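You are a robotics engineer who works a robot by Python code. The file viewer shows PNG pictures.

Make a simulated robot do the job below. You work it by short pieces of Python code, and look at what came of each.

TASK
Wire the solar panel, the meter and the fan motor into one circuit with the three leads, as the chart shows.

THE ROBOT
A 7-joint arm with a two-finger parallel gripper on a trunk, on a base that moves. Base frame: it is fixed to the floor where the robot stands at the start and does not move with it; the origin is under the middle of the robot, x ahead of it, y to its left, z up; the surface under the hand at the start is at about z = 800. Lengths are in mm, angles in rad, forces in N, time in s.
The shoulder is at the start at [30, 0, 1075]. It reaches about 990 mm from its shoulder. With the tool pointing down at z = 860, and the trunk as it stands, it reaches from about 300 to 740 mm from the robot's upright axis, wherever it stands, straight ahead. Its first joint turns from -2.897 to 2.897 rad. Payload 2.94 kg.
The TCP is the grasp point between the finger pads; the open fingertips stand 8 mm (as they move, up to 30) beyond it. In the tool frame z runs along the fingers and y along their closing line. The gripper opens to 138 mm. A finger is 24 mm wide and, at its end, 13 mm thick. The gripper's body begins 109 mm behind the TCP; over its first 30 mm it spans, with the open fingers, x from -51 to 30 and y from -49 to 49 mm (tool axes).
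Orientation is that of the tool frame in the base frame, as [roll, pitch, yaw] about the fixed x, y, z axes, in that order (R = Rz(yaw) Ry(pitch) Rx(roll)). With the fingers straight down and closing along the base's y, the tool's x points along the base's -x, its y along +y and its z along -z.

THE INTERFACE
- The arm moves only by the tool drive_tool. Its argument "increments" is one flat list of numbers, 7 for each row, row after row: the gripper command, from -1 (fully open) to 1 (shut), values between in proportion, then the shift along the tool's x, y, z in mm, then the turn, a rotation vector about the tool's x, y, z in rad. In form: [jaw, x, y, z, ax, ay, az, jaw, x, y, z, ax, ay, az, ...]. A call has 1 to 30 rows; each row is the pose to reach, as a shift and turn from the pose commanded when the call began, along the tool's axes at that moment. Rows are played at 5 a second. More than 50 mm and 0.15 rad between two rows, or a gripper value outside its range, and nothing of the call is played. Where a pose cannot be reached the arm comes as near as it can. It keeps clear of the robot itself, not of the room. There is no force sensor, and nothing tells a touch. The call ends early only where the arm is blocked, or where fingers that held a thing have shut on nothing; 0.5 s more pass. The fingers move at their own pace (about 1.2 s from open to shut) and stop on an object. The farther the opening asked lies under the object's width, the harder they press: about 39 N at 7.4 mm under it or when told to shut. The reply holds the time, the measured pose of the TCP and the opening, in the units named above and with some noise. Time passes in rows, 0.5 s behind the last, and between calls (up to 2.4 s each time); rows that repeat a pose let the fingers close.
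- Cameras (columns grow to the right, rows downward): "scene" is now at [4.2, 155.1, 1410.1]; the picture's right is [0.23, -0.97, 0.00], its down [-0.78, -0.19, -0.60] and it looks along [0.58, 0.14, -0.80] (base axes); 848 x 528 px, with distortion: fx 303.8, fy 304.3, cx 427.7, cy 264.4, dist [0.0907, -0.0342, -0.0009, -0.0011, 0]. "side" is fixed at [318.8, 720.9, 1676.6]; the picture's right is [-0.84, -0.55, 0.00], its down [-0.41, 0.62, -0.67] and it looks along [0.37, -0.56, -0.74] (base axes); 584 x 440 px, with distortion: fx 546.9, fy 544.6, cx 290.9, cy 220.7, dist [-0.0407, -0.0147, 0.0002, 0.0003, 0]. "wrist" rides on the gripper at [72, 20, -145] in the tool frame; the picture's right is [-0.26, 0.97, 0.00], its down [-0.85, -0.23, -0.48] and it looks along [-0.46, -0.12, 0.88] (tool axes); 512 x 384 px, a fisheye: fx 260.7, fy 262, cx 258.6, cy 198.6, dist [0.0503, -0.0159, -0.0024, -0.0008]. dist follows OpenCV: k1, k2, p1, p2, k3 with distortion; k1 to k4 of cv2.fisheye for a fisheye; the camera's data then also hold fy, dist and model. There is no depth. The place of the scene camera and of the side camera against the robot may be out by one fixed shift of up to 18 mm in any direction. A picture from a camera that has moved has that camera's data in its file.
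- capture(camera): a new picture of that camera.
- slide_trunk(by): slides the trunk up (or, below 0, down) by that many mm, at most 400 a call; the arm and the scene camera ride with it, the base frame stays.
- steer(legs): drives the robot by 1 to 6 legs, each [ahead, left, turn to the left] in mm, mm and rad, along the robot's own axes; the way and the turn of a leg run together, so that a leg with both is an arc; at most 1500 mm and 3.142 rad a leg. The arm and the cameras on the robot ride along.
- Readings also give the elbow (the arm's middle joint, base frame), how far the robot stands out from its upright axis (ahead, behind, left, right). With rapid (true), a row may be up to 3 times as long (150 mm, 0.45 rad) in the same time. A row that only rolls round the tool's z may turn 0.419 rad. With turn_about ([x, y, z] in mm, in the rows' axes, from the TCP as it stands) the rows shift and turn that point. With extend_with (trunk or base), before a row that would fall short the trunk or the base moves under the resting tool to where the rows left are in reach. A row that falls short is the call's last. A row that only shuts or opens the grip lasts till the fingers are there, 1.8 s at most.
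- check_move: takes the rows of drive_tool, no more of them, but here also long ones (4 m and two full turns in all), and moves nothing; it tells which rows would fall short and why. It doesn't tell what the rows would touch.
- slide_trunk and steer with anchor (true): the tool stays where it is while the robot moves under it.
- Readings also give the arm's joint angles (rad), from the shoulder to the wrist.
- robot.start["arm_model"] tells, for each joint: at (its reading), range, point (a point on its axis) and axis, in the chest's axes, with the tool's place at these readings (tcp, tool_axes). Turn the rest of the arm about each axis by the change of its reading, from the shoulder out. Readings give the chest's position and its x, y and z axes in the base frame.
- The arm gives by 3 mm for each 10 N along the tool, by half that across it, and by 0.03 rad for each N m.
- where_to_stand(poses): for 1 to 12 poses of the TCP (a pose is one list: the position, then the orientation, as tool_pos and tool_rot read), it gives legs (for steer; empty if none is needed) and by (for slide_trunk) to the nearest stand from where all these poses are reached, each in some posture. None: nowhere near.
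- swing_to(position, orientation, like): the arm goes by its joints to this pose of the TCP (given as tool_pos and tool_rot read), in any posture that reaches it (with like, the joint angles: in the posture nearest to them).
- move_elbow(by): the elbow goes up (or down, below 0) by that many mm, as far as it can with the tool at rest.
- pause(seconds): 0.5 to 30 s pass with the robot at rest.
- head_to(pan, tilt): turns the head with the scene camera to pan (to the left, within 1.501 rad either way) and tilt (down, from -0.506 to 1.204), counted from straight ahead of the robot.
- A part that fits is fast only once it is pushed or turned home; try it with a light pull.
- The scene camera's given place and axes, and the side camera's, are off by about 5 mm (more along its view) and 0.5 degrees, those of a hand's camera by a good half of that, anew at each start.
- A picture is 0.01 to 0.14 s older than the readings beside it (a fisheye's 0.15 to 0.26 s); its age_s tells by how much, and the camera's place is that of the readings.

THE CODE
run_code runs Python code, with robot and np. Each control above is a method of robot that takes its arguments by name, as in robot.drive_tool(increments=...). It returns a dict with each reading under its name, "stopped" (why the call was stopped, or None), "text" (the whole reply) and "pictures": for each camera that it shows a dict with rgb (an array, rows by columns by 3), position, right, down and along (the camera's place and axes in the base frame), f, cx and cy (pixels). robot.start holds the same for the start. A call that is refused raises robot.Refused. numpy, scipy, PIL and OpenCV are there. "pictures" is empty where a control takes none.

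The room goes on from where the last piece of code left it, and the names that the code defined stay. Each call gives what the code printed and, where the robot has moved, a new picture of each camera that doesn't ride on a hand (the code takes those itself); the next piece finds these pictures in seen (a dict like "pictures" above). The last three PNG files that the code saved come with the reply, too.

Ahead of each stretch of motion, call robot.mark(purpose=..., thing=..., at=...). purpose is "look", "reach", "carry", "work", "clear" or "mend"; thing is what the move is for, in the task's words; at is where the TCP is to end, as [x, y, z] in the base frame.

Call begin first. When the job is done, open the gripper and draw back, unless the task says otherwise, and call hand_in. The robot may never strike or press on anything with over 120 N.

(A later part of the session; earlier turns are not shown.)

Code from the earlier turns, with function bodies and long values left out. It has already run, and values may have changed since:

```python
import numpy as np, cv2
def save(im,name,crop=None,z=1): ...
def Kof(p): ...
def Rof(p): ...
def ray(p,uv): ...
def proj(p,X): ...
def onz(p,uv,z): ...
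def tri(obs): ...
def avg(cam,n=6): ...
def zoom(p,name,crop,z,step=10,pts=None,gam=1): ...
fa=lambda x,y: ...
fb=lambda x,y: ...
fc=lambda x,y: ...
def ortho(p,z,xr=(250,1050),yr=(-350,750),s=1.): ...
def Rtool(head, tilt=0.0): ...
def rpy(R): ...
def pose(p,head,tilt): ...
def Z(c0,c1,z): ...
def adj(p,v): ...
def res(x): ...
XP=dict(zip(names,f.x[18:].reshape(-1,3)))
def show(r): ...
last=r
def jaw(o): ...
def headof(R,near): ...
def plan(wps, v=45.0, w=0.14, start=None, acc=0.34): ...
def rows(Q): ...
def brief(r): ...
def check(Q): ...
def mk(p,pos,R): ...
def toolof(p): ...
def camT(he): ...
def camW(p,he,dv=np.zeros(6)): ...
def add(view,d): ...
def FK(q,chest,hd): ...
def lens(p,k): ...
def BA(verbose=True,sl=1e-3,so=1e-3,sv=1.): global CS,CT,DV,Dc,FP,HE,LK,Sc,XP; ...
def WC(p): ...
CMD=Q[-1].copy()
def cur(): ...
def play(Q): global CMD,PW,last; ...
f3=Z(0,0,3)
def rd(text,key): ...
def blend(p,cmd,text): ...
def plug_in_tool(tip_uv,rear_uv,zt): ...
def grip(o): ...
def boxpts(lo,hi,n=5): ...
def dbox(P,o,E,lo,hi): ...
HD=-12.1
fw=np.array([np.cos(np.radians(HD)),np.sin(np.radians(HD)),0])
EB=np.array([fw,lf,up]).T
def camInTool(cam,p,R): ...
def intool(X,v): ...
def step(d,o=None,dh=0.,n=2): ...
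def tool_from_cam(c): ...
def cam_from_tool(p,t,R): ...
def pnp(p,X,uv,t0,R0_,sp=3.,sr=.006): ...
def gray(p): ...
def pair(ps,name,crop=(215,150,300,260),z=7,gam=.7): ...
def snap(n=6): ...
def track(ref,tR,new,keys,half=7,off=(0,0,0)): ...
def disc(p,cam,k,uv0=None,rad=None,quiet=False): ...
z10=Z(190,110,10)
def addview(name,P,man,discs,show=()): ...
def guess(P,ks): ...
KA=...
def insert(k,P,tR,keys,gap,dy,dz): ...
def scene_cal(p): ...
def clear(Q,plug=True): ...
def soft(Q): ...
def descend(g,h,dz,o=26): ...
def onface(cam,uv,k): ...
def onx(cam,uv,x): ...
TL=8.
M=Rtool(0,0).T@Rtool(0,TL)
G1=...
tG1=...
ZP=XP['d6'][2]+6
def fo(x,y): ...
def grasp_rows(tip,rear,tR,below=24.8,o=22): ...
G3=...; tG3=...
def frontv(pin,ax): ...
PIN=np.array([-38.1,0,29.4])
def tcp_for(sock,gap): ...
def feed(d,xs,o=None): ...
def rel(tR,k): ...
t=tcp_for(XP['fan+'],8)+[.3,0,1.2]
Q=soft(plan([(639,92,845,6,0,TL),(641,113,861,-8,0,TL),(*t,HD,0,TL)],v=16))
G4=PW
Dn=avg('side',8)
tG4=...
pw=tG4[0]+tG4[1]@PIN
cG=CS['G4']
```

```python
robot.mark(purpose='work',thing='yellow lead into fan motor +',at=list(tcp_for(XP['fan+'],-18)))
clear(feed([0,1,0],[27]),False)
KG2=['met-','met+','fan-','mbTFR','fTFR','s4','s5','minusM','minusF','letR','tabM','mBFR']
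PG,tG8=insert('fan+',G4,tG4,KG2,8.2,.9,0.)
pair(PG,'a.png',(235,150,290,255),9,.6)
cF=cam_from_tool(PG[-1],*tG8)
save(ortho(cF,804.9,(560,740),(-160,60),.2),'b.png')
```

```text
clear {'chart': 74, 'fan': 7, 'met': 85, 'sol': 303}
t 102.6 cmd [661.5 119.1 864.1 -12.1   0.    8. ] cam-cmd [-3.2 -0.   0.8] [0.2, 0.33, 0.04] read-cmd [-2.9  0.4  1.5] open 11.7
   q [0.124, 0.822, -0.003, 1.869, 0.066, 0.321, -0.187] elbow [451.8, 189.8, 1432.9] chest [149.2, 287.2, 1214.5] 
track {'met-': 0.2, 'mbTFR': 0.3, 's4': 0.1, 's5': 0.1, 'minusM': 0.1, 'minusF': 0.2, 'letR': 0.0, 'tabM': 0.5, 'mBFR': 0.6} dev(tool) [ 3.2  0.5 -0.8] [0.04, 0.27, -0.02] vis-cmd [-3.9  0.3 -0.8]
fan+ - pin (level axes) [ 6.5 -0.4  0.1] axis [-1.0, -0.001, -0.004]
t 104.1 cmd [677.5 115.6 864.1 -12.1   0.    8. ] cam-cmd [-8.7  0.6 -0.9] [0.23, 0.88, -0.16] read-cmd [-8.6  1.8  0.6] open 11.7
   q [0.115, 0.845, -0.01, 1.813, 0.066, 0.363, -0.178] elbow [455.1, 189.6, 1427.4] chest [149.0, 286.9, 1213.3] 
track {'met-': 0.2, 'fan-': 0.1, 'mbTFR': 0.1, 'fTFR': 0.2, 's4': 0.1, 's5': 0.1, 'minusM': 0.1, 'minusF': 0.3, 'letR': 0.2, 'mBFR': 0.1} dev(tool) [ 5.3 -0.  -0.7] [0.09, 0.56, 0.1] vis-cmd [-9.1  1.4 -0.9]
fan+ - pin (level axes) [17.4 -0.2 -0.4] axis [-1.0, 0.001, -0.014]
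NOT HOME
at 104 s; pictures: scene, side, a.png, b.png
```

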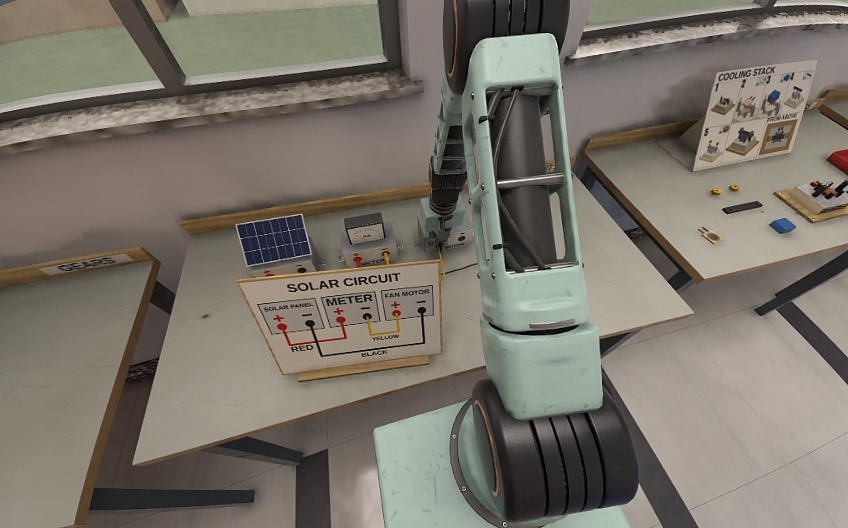

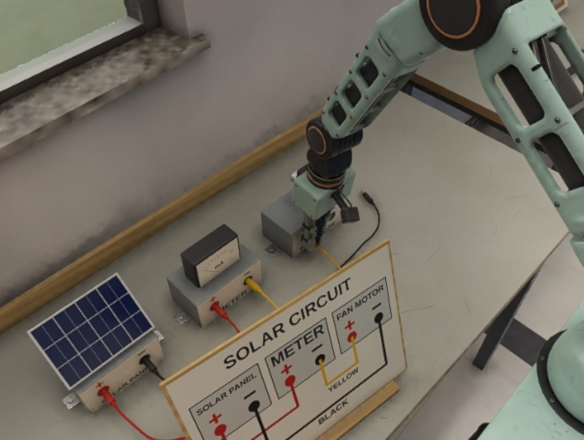

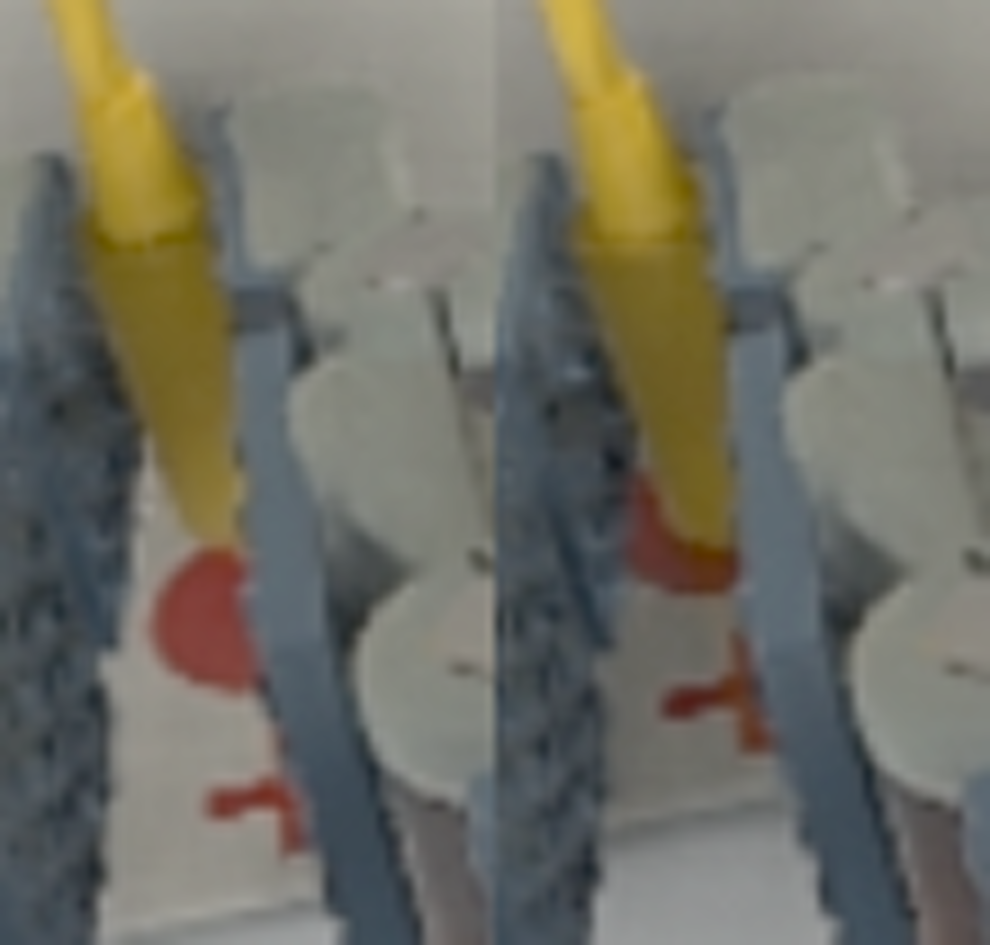

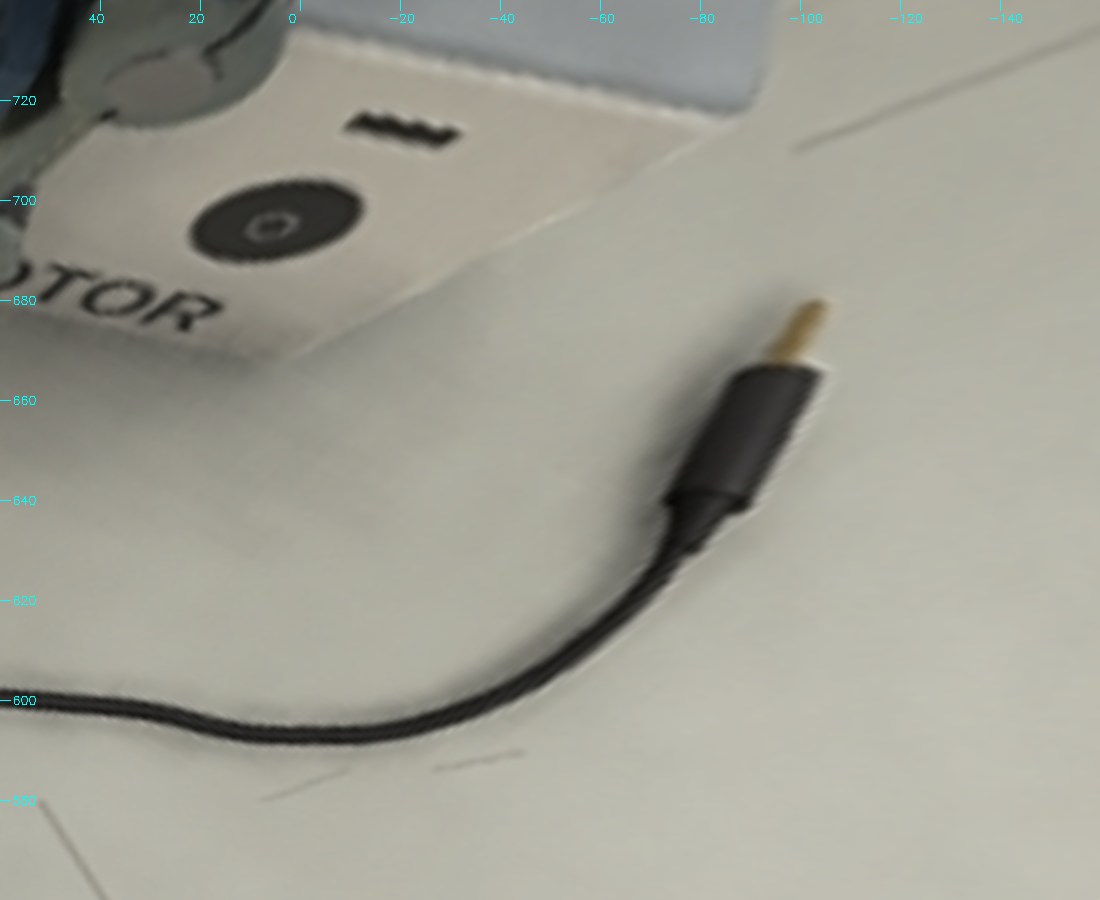

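```python
play(feed([0,0,0.],[1.7,2.0]));G5=PW
tG5=track(PG[-1],tG8,G5,KG2,off=(1,0,0));d=rel(tG5,'fan+')
back=28.4-d[0]+1.3
play(feed([0,0,0.],[-back*.5,-back*.9,-back]));G6=PW;tG6=track(G5,tG5,G6,KG2,off=(-back,0,0));d=rel(tG6,'fan+')
pair([PG[-1],G5,G6],'a.png',(235,150,290,255),9,.6)
```

```text
t 104.5 cmd [679.5 115.2 864.1 -12.1   0.    8. ] cam-cmd [-10.6   2.1  -0.7] [0.3, 0.91, 0.01] read-cmd [-10.5   2.1   0.7] open 11.7
   q [0.115, 0.846, -0.012, 1.81, 0.066, 0.367, -0.178] elbow [455.1, 189.6, 1427.4] chest [148.6, 287.0, 1213.4] 
track {'met-': 0.1, 'fan-': 0.1, 'mbTFR': 0.1, 'fTFR': 0.1, 's4': 0.2, 's5': 0.1, 'minusM': 0.1, 'minusF': 0.4, 'letR': 0.1, 'tabM': 0.4, 'mBFR': 0.0} dev(tool) [ 1.  -0.1 -0.2] [-0.02, -0.03, -0.0] vis-cmd [-10.1   1.5  -0.9]
fan+ - pin (level axes) [18.4 -0.2 -0.4] axis [-1.0, 0.001, -0.013]
t 105.3 cmd [668.4 117.6 864.1 -12.1   0.    8. ] cam-cmd [-0.2  0.4 -0.7] [0.03, 0.0, 0.11] read-cmd [ 0.2 -0.2  0.1] open 11.7
   q [0.12, 0.836, -0.005, 1.836, 0.066, 0.332, -0.183] elbow [451.8, 188.2, 1428.3] chest [150.1, 288.1, 1213.4] 
track {'met-': 0.0, 'fan-': 0.2, 'mbTFR': 0.1, 'fTFR': 0.1, 's4': 0.2, 's5': 0.1, 'minusM': 0.1, 'minusF': 0.2, 'letR': 0.2, 'tabM': 0.4, 'mBFR': 0.2} dev(tool) [-10.7  -0.1   2. ] [0.01, -0.87, -0.05] vis-cmd [ 0.6 -0.9 -1.2]
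fan+ - pin (level axes) [18.3 -0.1 -0. ] axis [-1.0, 0.0, 0.002]
at 105 s; pictures: scene, side, a.png
```

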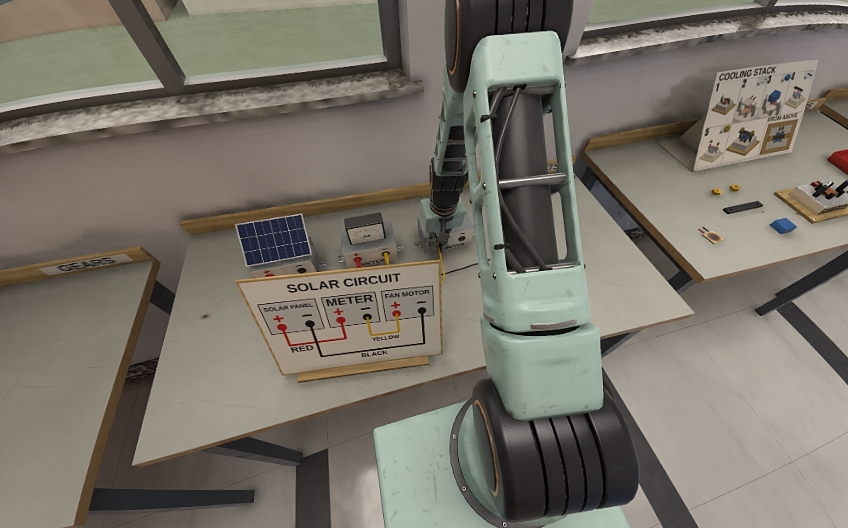

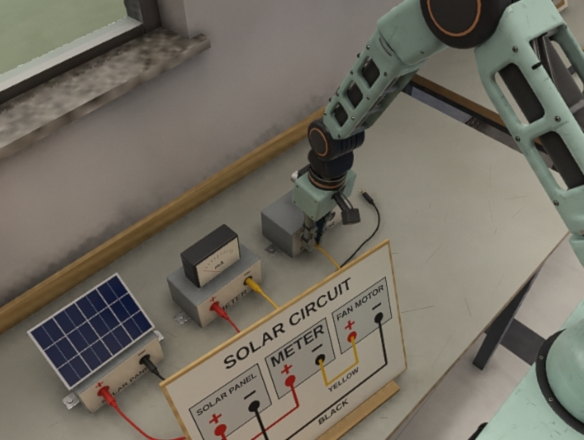

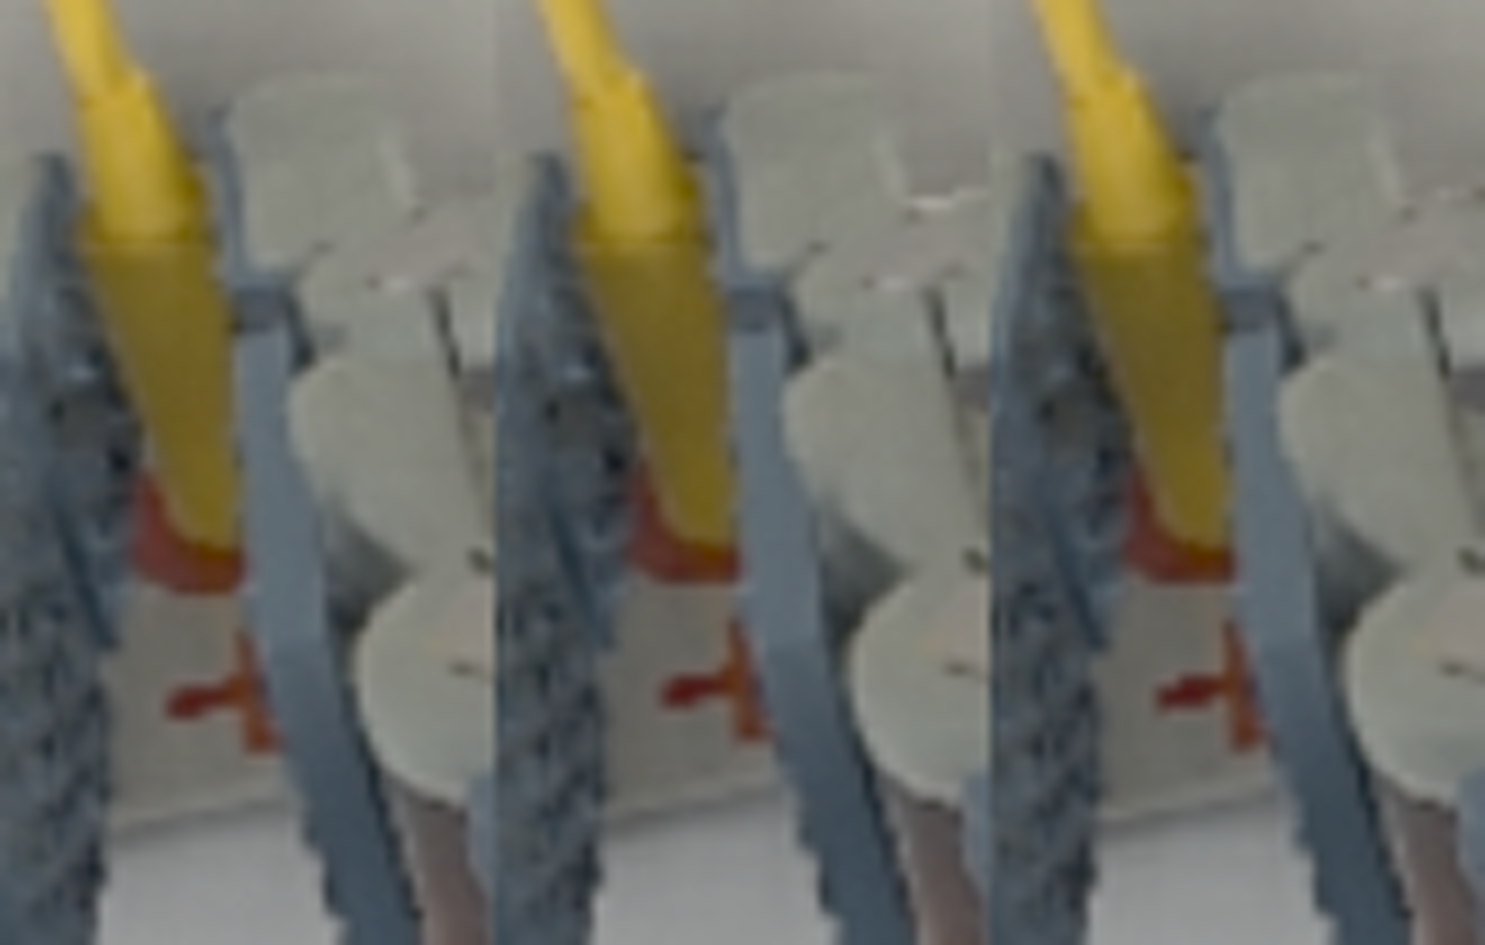

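```python
tp=np.array([680.5,-102.8,804.8]);hy=-29.5;gy=tp+Rtool(hy)[:,0]*41.5;print(gy)
q=CMD.copy();q[4]=30
Q=soft(plan([(661,117,895,-12,30,TL),(636,30,897,-20,30,TL),(gy[0]-2,gy[1]+12,868,hy+1,28,TL),(gy[0],gy[1],852,hy,28,TL)],v=32,start=q));c_=clear(Q,False);check(Q)
if c_>4:
    robot.mark(purpose='clear',thing='yellow lead',at=[661,117,895])
    grip(30)
    robot.mark(purpose='reach',thing='black lead',at=[gy[0],gy[1],830])
    play(Q);H1=PW;H1['text']=last['text']
    guess(H1,KA+['s2','s3','s4','s5','kt','ku','ki','kj','kg','kh','s1','kk','kl'])
    zoom(H1,'a.png',(0,0,512,384),3,20)
    zoom(H1,'b.png',(190,110,330,230),10,gam=.7)
```

```text
[644.4 -82.4 804.8]
clear {'chart': 60, 'fan': 5, 'met': 77, 'sol': 300}
12 every row is in reach
t 106.1 cmd [668.4 117.6 864.1 -12.1  30.    8. ] cam-cmd [-1.1 -0.7 -1. ] [-0.0, -0.07, 0.06] read-cmd [-0.9  1.6  0.4] open 29.6
   q [0.12, 0.834, -0.005, 1.841, 0.066, 0.328, -0.183] elbow [452.9, 188.2, 1432.5] chest [149.8, 288.3, 1213.4] 
t 108.7 cmd [644.4 -82.4 852.  -29.5  28.    8. ] cam-cmd [0.  0.3 0.7] [-0.14, -0.01, 0.13] read-cmd [-0.4  0.4  1.7] open 29.6
   q [0.417, 0.984, -0.068, 1.529, 0.159, 0.494, -0.281] elbow [435.7, 91.2, 1385.1] chest [149.8, 288.2, 1213.4] 
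{'fan+': [1517, 187], 'fan-': [1272, 314], 'fTFR': [1227, 463], 'fBFL': [1491, 124], 'kt': [688, 230], 'ku': [737, 157], 'ki': [370, 314], 'kj': [473, 171], 'kg': [268, 389], 'kh': [273, 323], 'kk': [161, 273], 'kl': [188, 186]}
at 109 s; pictures: scene, side, a.png, b.png
```

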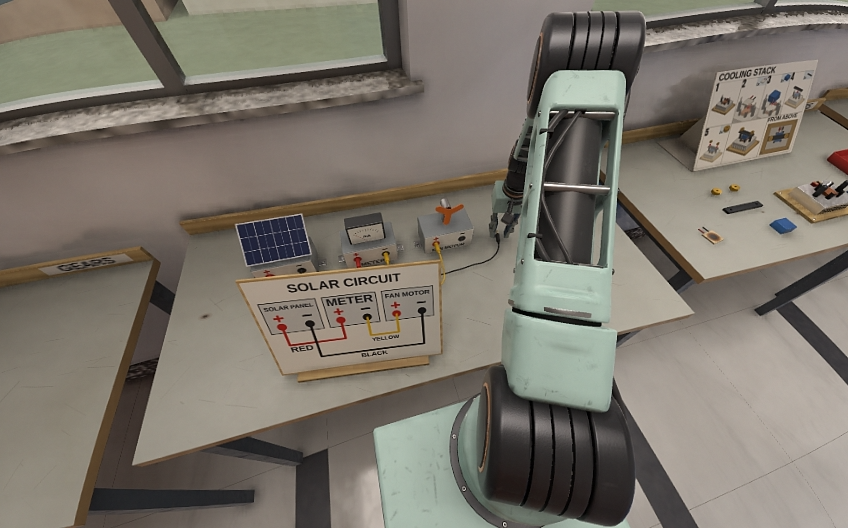

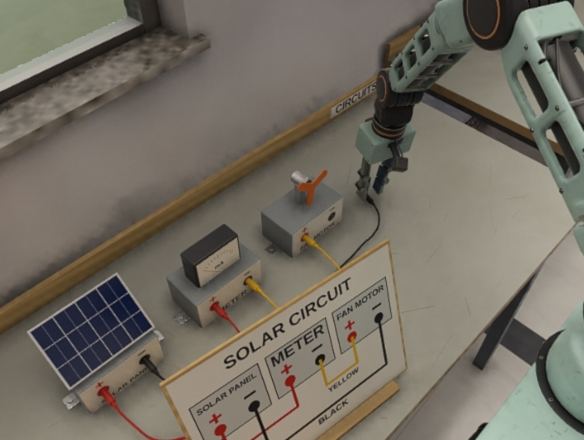

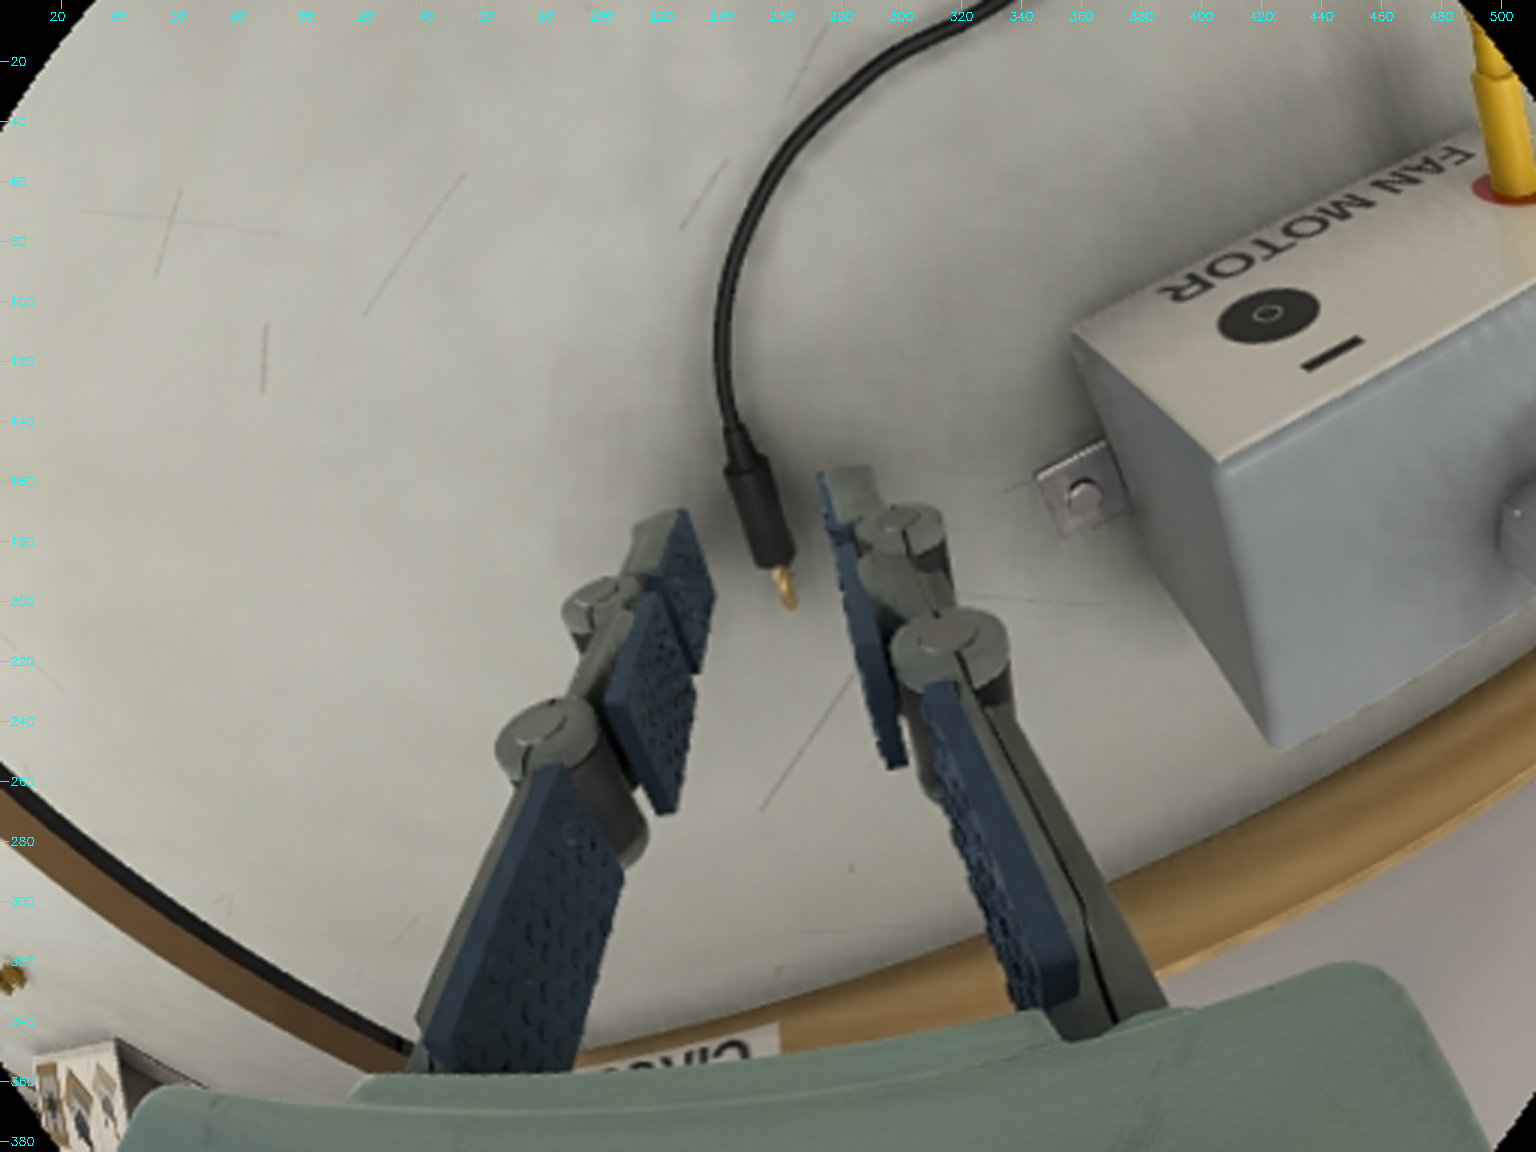

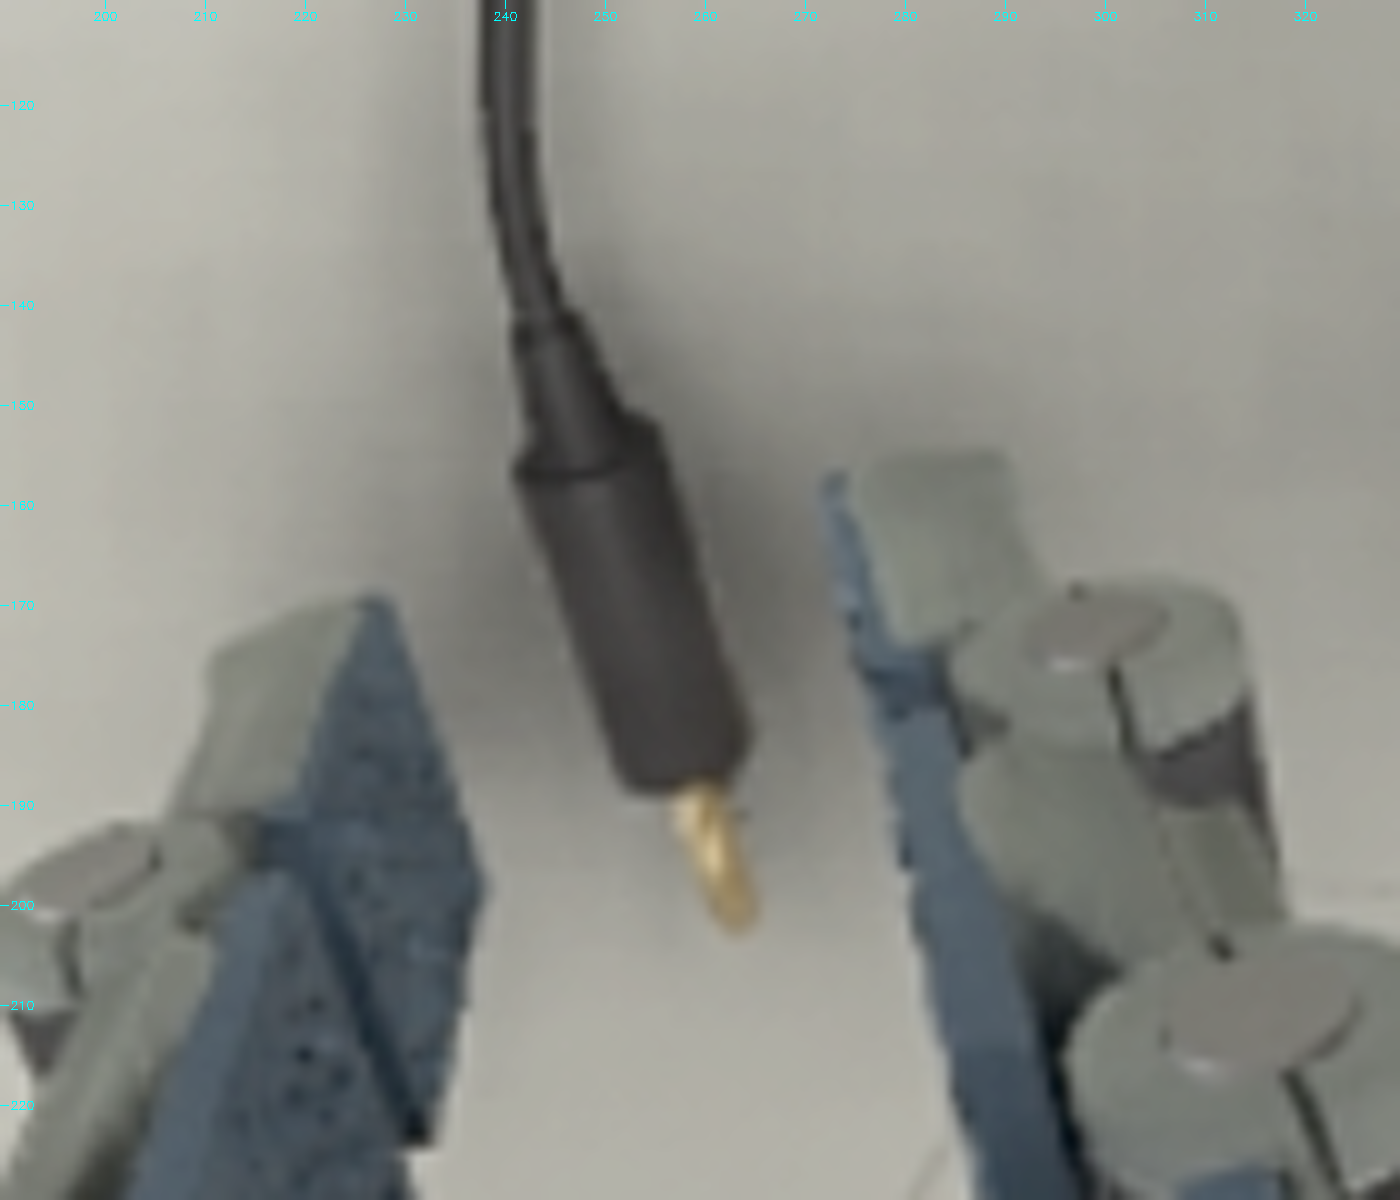

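```python
tH1=addview('H1',H1,{'fan-':(1268,316),'fTFR':(1222,467),'kt':(681,232),'ku':(729,158),'ki':(362,317),'kj':(466,172),'kg':(263,393),'kh':(267,323),'kk':(156,279),'kl':(181,189)},['fan-'],['fan-'])
ZP=XP['kt'][2]+6;cH=CS['H1'];tp=onz(cH,z10(742,939),ZP);rr=onz(cH,z10(585,451),ZP);print(tp,rr,np.linalg.norm(tp-rr))
Q=grasp_rows(tp,rr,tH1,25.6)
if clear(Q,False)>4:
    play(Q);H2=PW
    grip(0);H3=PW
    KH=['fan-','fTFR','kt','ku','ki','kj','kg','kh','kk','kl']
    tH3=track(H1,tH1,H3,KH);pin=tH3[1].T@(tp-tH3[0]);print('axis below',tH3[0][2]-ZP,'tip in tool',pin,'front pred',frontv(pin,M.T@[-1,0,0]))
    pair([G3,H3],'a.png',(235,150,290,235),12)
```

```text
disc fan- n 48 r 11.07 rms 0.06 off [ 0.   0.2 -0.5]
res {'fan-': 0.2, 'fTFR': 0.2, 'kg': 0.3, 'kh': 0.5, 'ki': 0.2, 'kj': 0.3, 'kk': 0.5, 'kl': 0.1, 'kt': 0.1, 'ku': 0.2}
HE [-2.21, 1.38, 8.32] vis-cmd [ 0.5  1.1 -0.2] table 799.0
fan- [675.2  33.1 838.9]
[ 679.5 -102.6  805.1] [638.9 -79.8 805.1] 46.51722142687064
[642.8 -83.4 830.9 -29.3  22.    8. ]
clear {'chart': 210, 'fan': 48, 'met': 265, 'sol': 480}
t 109.8 cmd [642.8 -83.4 830.9 -29.3  22.    8. ] cam-cmd [-0.6 -0.9  1.1] [-0.19, -0.06, -0.12] read-cmd [-0.5 -0.5  1.4] open 21.6
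   q [0.426, 1.03, -0.061, 1.513, 0.161, 0.464, -0.288] elbow [437.7, 86.2, 1370.2] chest [149.9, 288.3, 1213.4] 
t 110.5 cmd [642.8 -83.4 830.9 -29.3   0.    8. ] cam-cmd [-0.4 -0.9  1.1] [-0.19, -0.07, -0.11] read-cmd [-0.5 -0.5  1.4] open 12.2
   q [0.426, 1.03, -0.061, 1.513, 0.161, 0.464, -0.288] elbow [437.7, 86.2, 1370.2] chest [149.8, 288.3, 1213.4] 
track {'fTFR': 0.0, 'kt': 0.1, 'ku': 0.1, 'ki': 0.3, 'kj': 0.3, 'kg': 0.3, 'kh': 0.1, 'kk': 0.1, 'kl': 0.2} dev(tool) [-0.4 -1.6  0.4] [0.05, -0.14, 0.2] vis-cmd [ 0.1 -0.6 -0.5]
axis below 25.216920822267866 tip in tool [-36.9   1.8  30.8] front pred 688.3725916362692
at 111 s; pictures: scene, side, a.png
```

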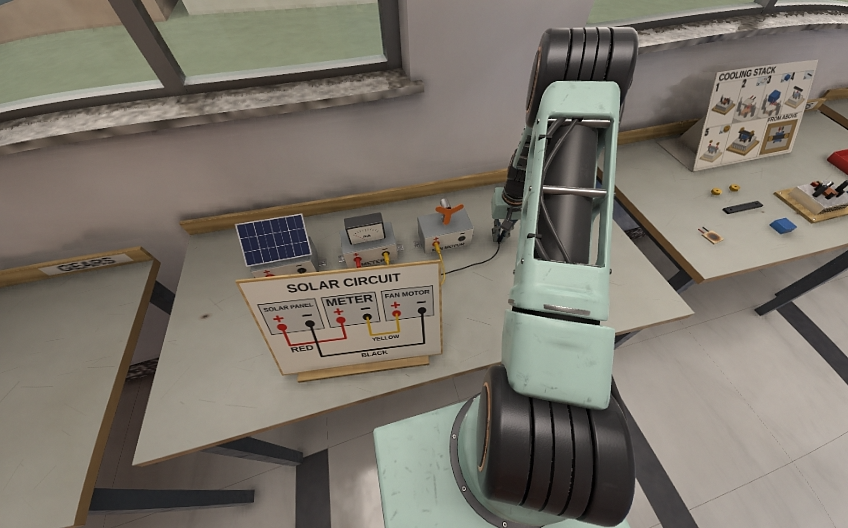

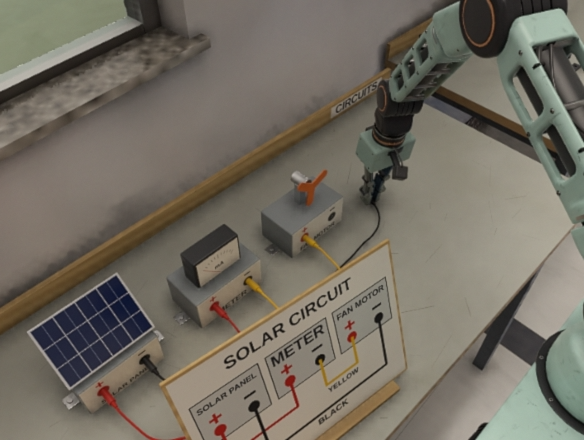

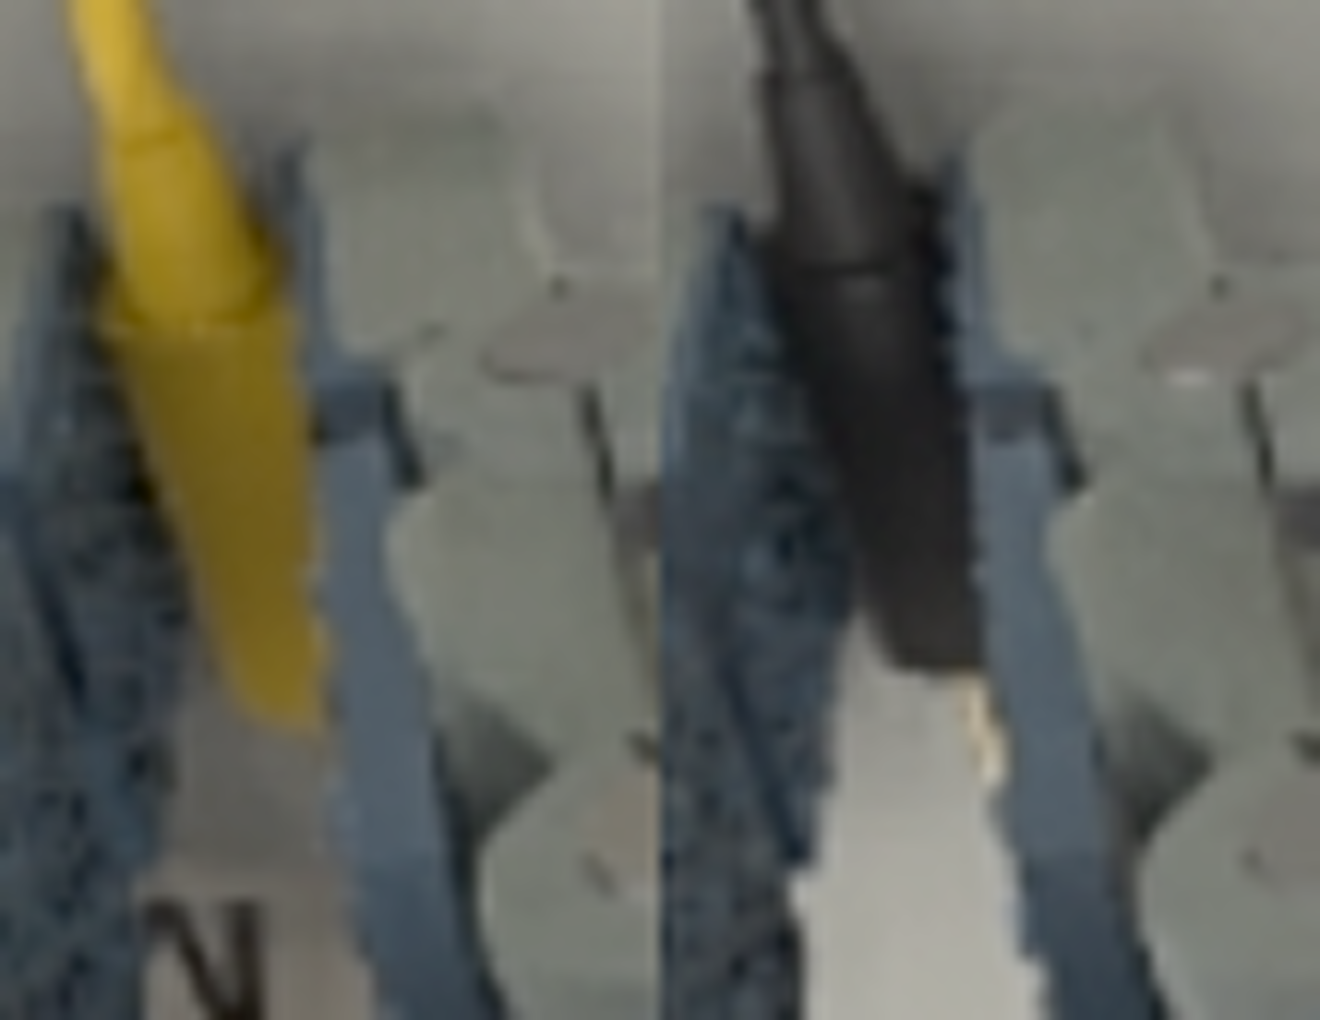

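```python
from scipy.optimize import brentq
ax=M.T@[-1,0,0];base=np.array([-36.9,.1,30.8])
sft=brentq(lambda s_:frontv(base+ax*s_,ax)-675,-6,6);PIN=base+ax*sft;print(PIN)
t=tcp_for(XP['fan-'],8)+[.3,.3,1.];print(t)
robot.mark(purpose='carry',thing='black lead',at=list(t))
Q=soft(plan([(630,-66,850,-27,0,TL),(613,-12,864,-19,0,TL),(619,34,865,-13,0,TL),(*t,HD,0,TL)],v=24))
c_=clear(Q);clear(np.array([[*tcp_for(XP['fan-'],-18.3),HD,0,TL]]),False)
if c_>4:
    play(Q);H4=PW;H4['text']=last['text']
    guess(H4,KA+['s4','s5','kt','ku','ki','kj','kg','kh','kk','kl','mbTFL'])
    zoom(H4,'a.png',(0,0,512,384),3,20)
    pair([H3,H4],'b.png',(235,150,290,255),9)
    Dn=avg('side',8);zoom(Dn,'c.png',(310,190,370,250),14)
```

```text
[-35.4   0.1  30.6]
[629.2  43.2 865.3]
clear {'chart': 105, 'fan': 8, 'met': 169, 'sol': 383}
clear {'chart': 119, 'fan': 5, 'met': 166, 'sol': 381}
t 112.8 cmd [629.2  43.2 865.3 -12.1   0.    8. ] cam-cmd [ 0.6  0.4 -1.1] [0.41, 0.01, -0.07] read-cmd [ 0.2 -0.1  0. ] open 12.2
   q [0.323, 0.826, 0.024, 1.857, 0.089, 0.33, -0.384] elbow [427.2, 137.0, 1434.3] chest [149.9, 288.3, 1213.4] 
{'met-': [1513, 494], 'fan+': [1105, 608], 'fan-': [807, 678], 'd7': [1530, 205], 'mbTFR': [1512, 583], 'fTFL': [1284, 662], 'fTFR': [685, 806], 'fBFL': [1161, 510], 'fTBL': [1230, 860], 's4': [456, 174], 's5': [683, 279], 'kt': [405, 490], 'ku': [445, 449], 'ki': [180, 478], 'kj': [260, 405], 'kg': [106, 500], 'kh': [114, 457], 'kk': [39, 391], 'kl': [63, 337]}
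at 113 s; pictures: scene, side, a.png, b.png, c.png
```

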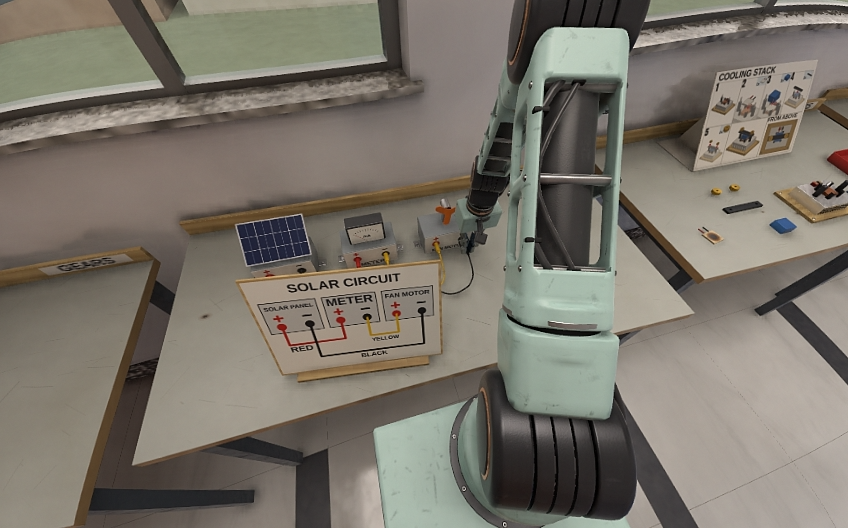

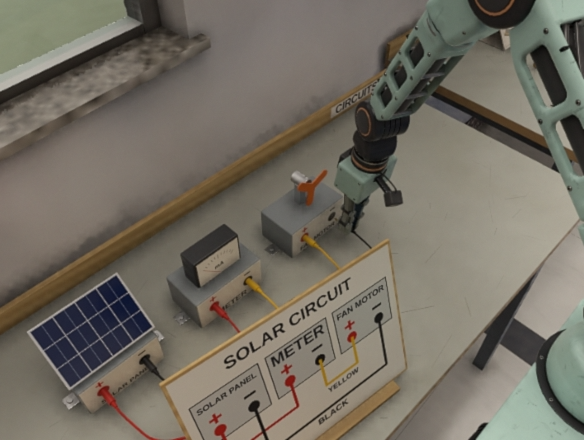

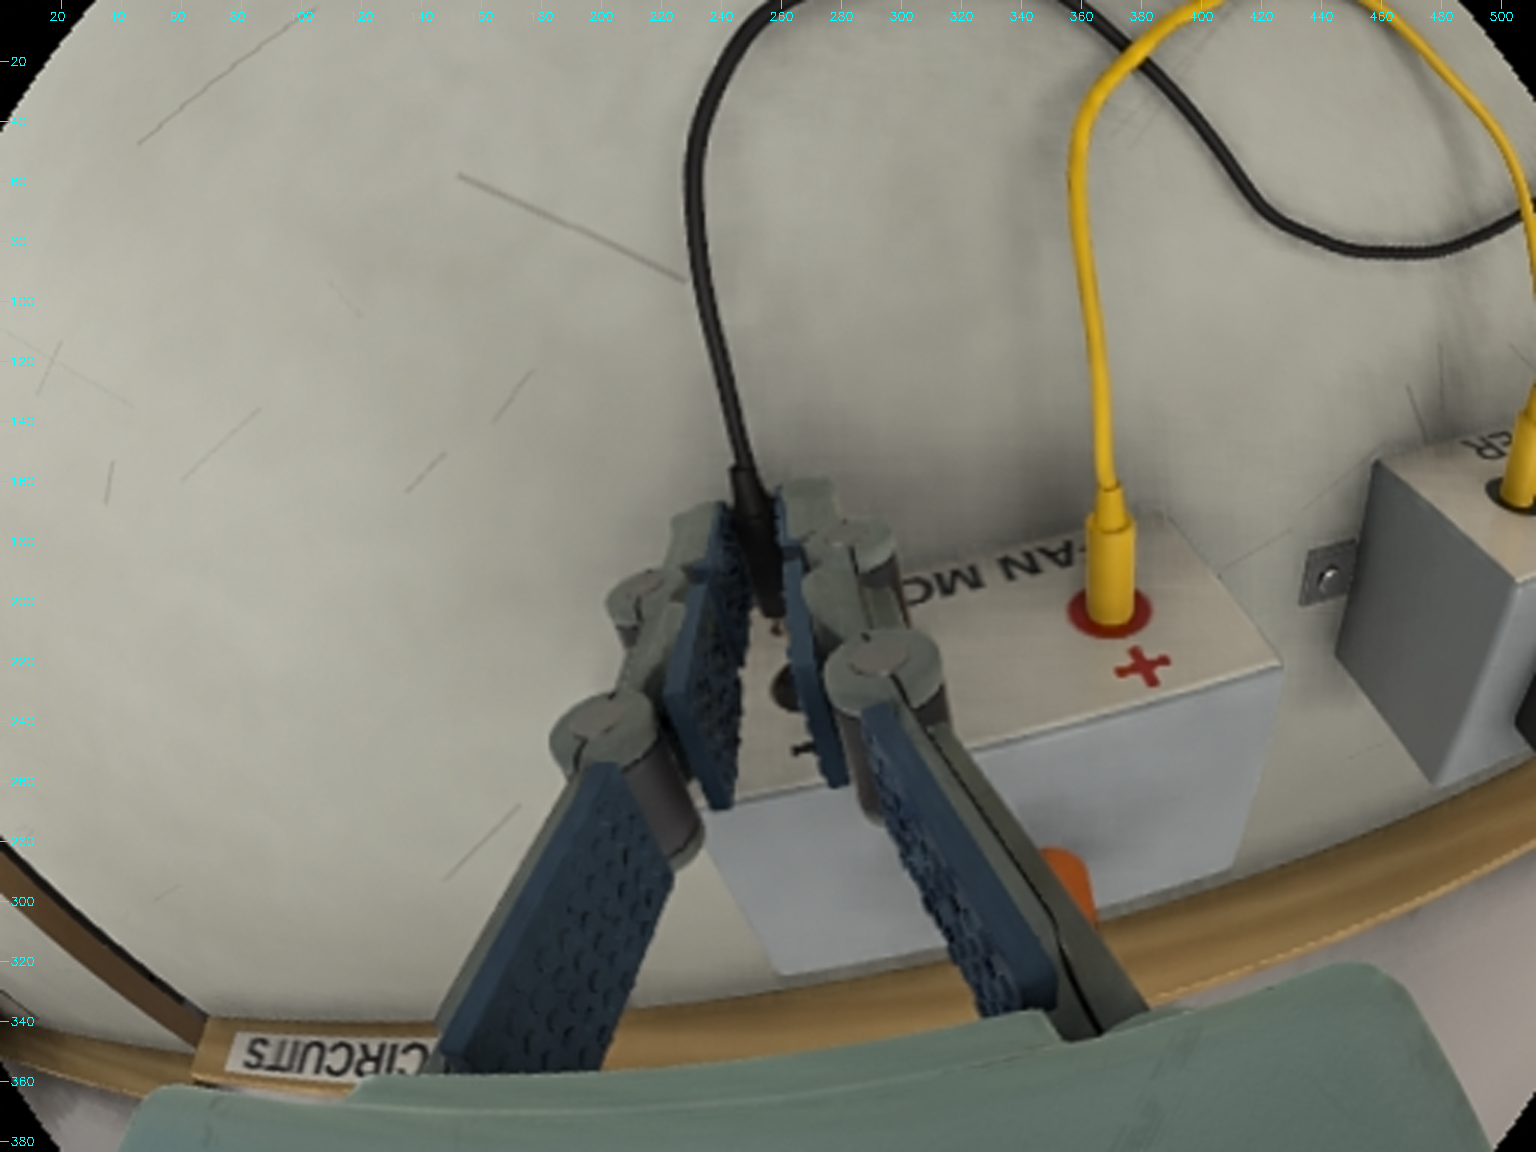

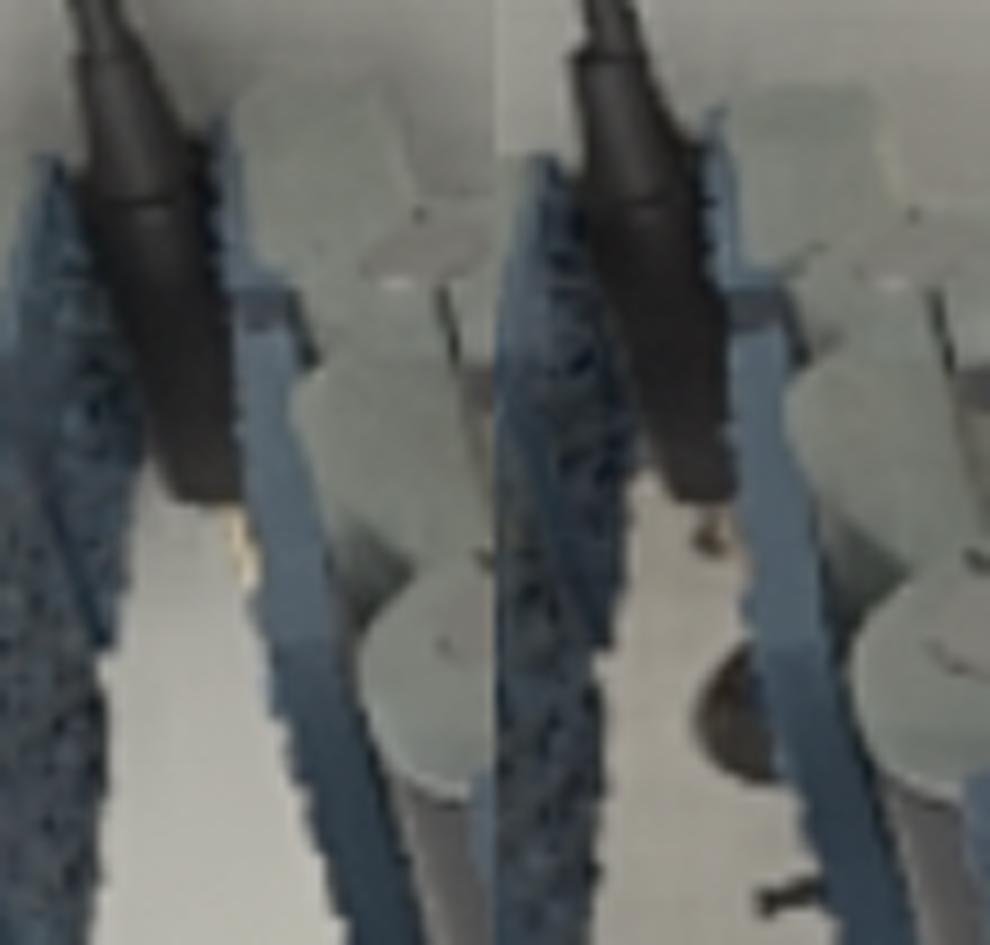

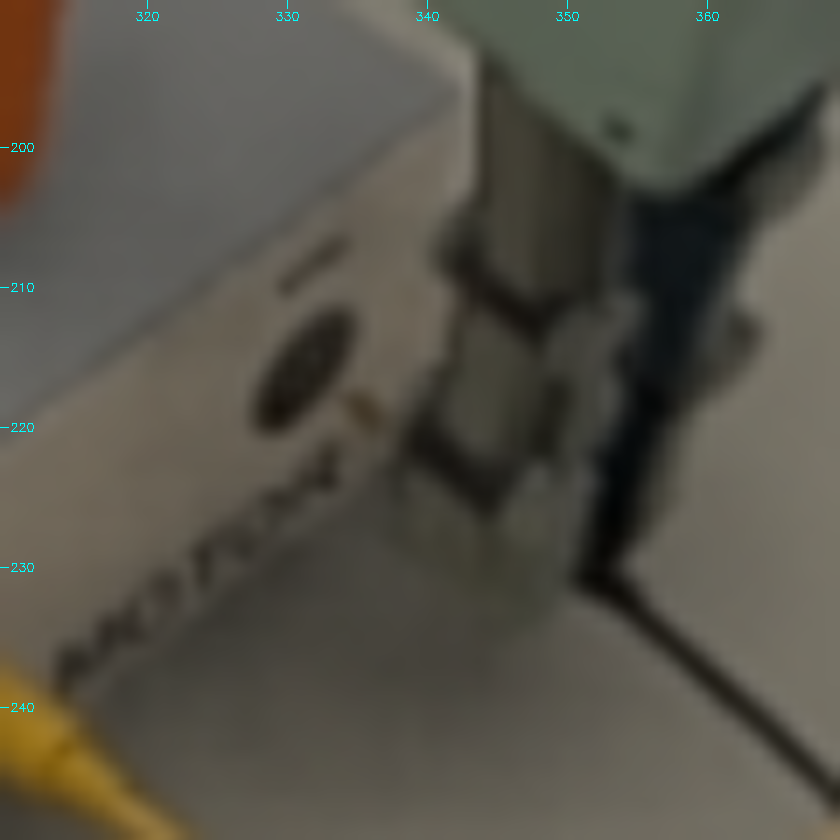

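```python
tH4=addview('H4',H4,{'fan+':(1110,611),'mbTFR':(1514,584),'fTFL':(1285,664),'s4':(457,175),'s5':(686,281),'kt':(405,493),'ku':(446,452),'ki':(180,481),'kj':(261,408),'kg':(106,503),'kh':(113,460),'kk':(37,396),'kl':(62,340)},['fan+'],['fan+','fan-'])
print(disc(H4,CS['H4'],'fan-',rad=11.07),proj(CS['H4'],XP['fan-']))
d=rel(tH4,'fan-')
pw=tH4[0]+tH4[1]@PIN
print('side pred pin',(proj(Dc,pw)-[310,190]+.5)*14,'sock',(proj(Dc,XP['fan-'])-[310,190]+.5)*14)
cH=CS['H4']
XP.update(plusF=onface(cH,f3(1143,666),'fan+'),letM=onface(cH,f3(958,581),'fan+'),letN=onface(cH,f3(1022,567),'fan+'),letR=onface(cH,f3(1478,447),'met-'),tabM=onz(cH,f3(1301,604),801),mBFR=onz(cH,f3(1376,461),799))
```

```text
disc fan+ n 31 r 11.08 rms 0.09 off [-0.   0.2 -0. ]
res {'fan+': 0.3, 'fTFL': 0.3, 's4': 0.3, 's5': 0.2, 'kg': 0.2, 'kh': 0.1, 'ki': 0.1, 'kj': 0.2, 'kk': 0.3, 'kl': 0.1, 'kt': 0.2, 'ku': 0.1, 'mbTFR': 0.1}
HE [-2.13, 1.35, 8.21] vis-cmd [-0.6 -0.5 -1. ] table 799.2
fan+ [692.  111.7 839.6]
fan- [675.3  33.2 839.1]
 disc fan- n 16 r 11.07 rms 0.04 off [0.  0.6 0.4]
[270.5 226.8] [269.7 226.6]
fan- - pin (level axes) [-8.3  0.2 -0.1] axis [-1.0, 0.002, 0.0]
side pred pin [351.4 398.1] sock [308.3 369. ]
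at 113 s; pictures: none, as the robot has not moved
```

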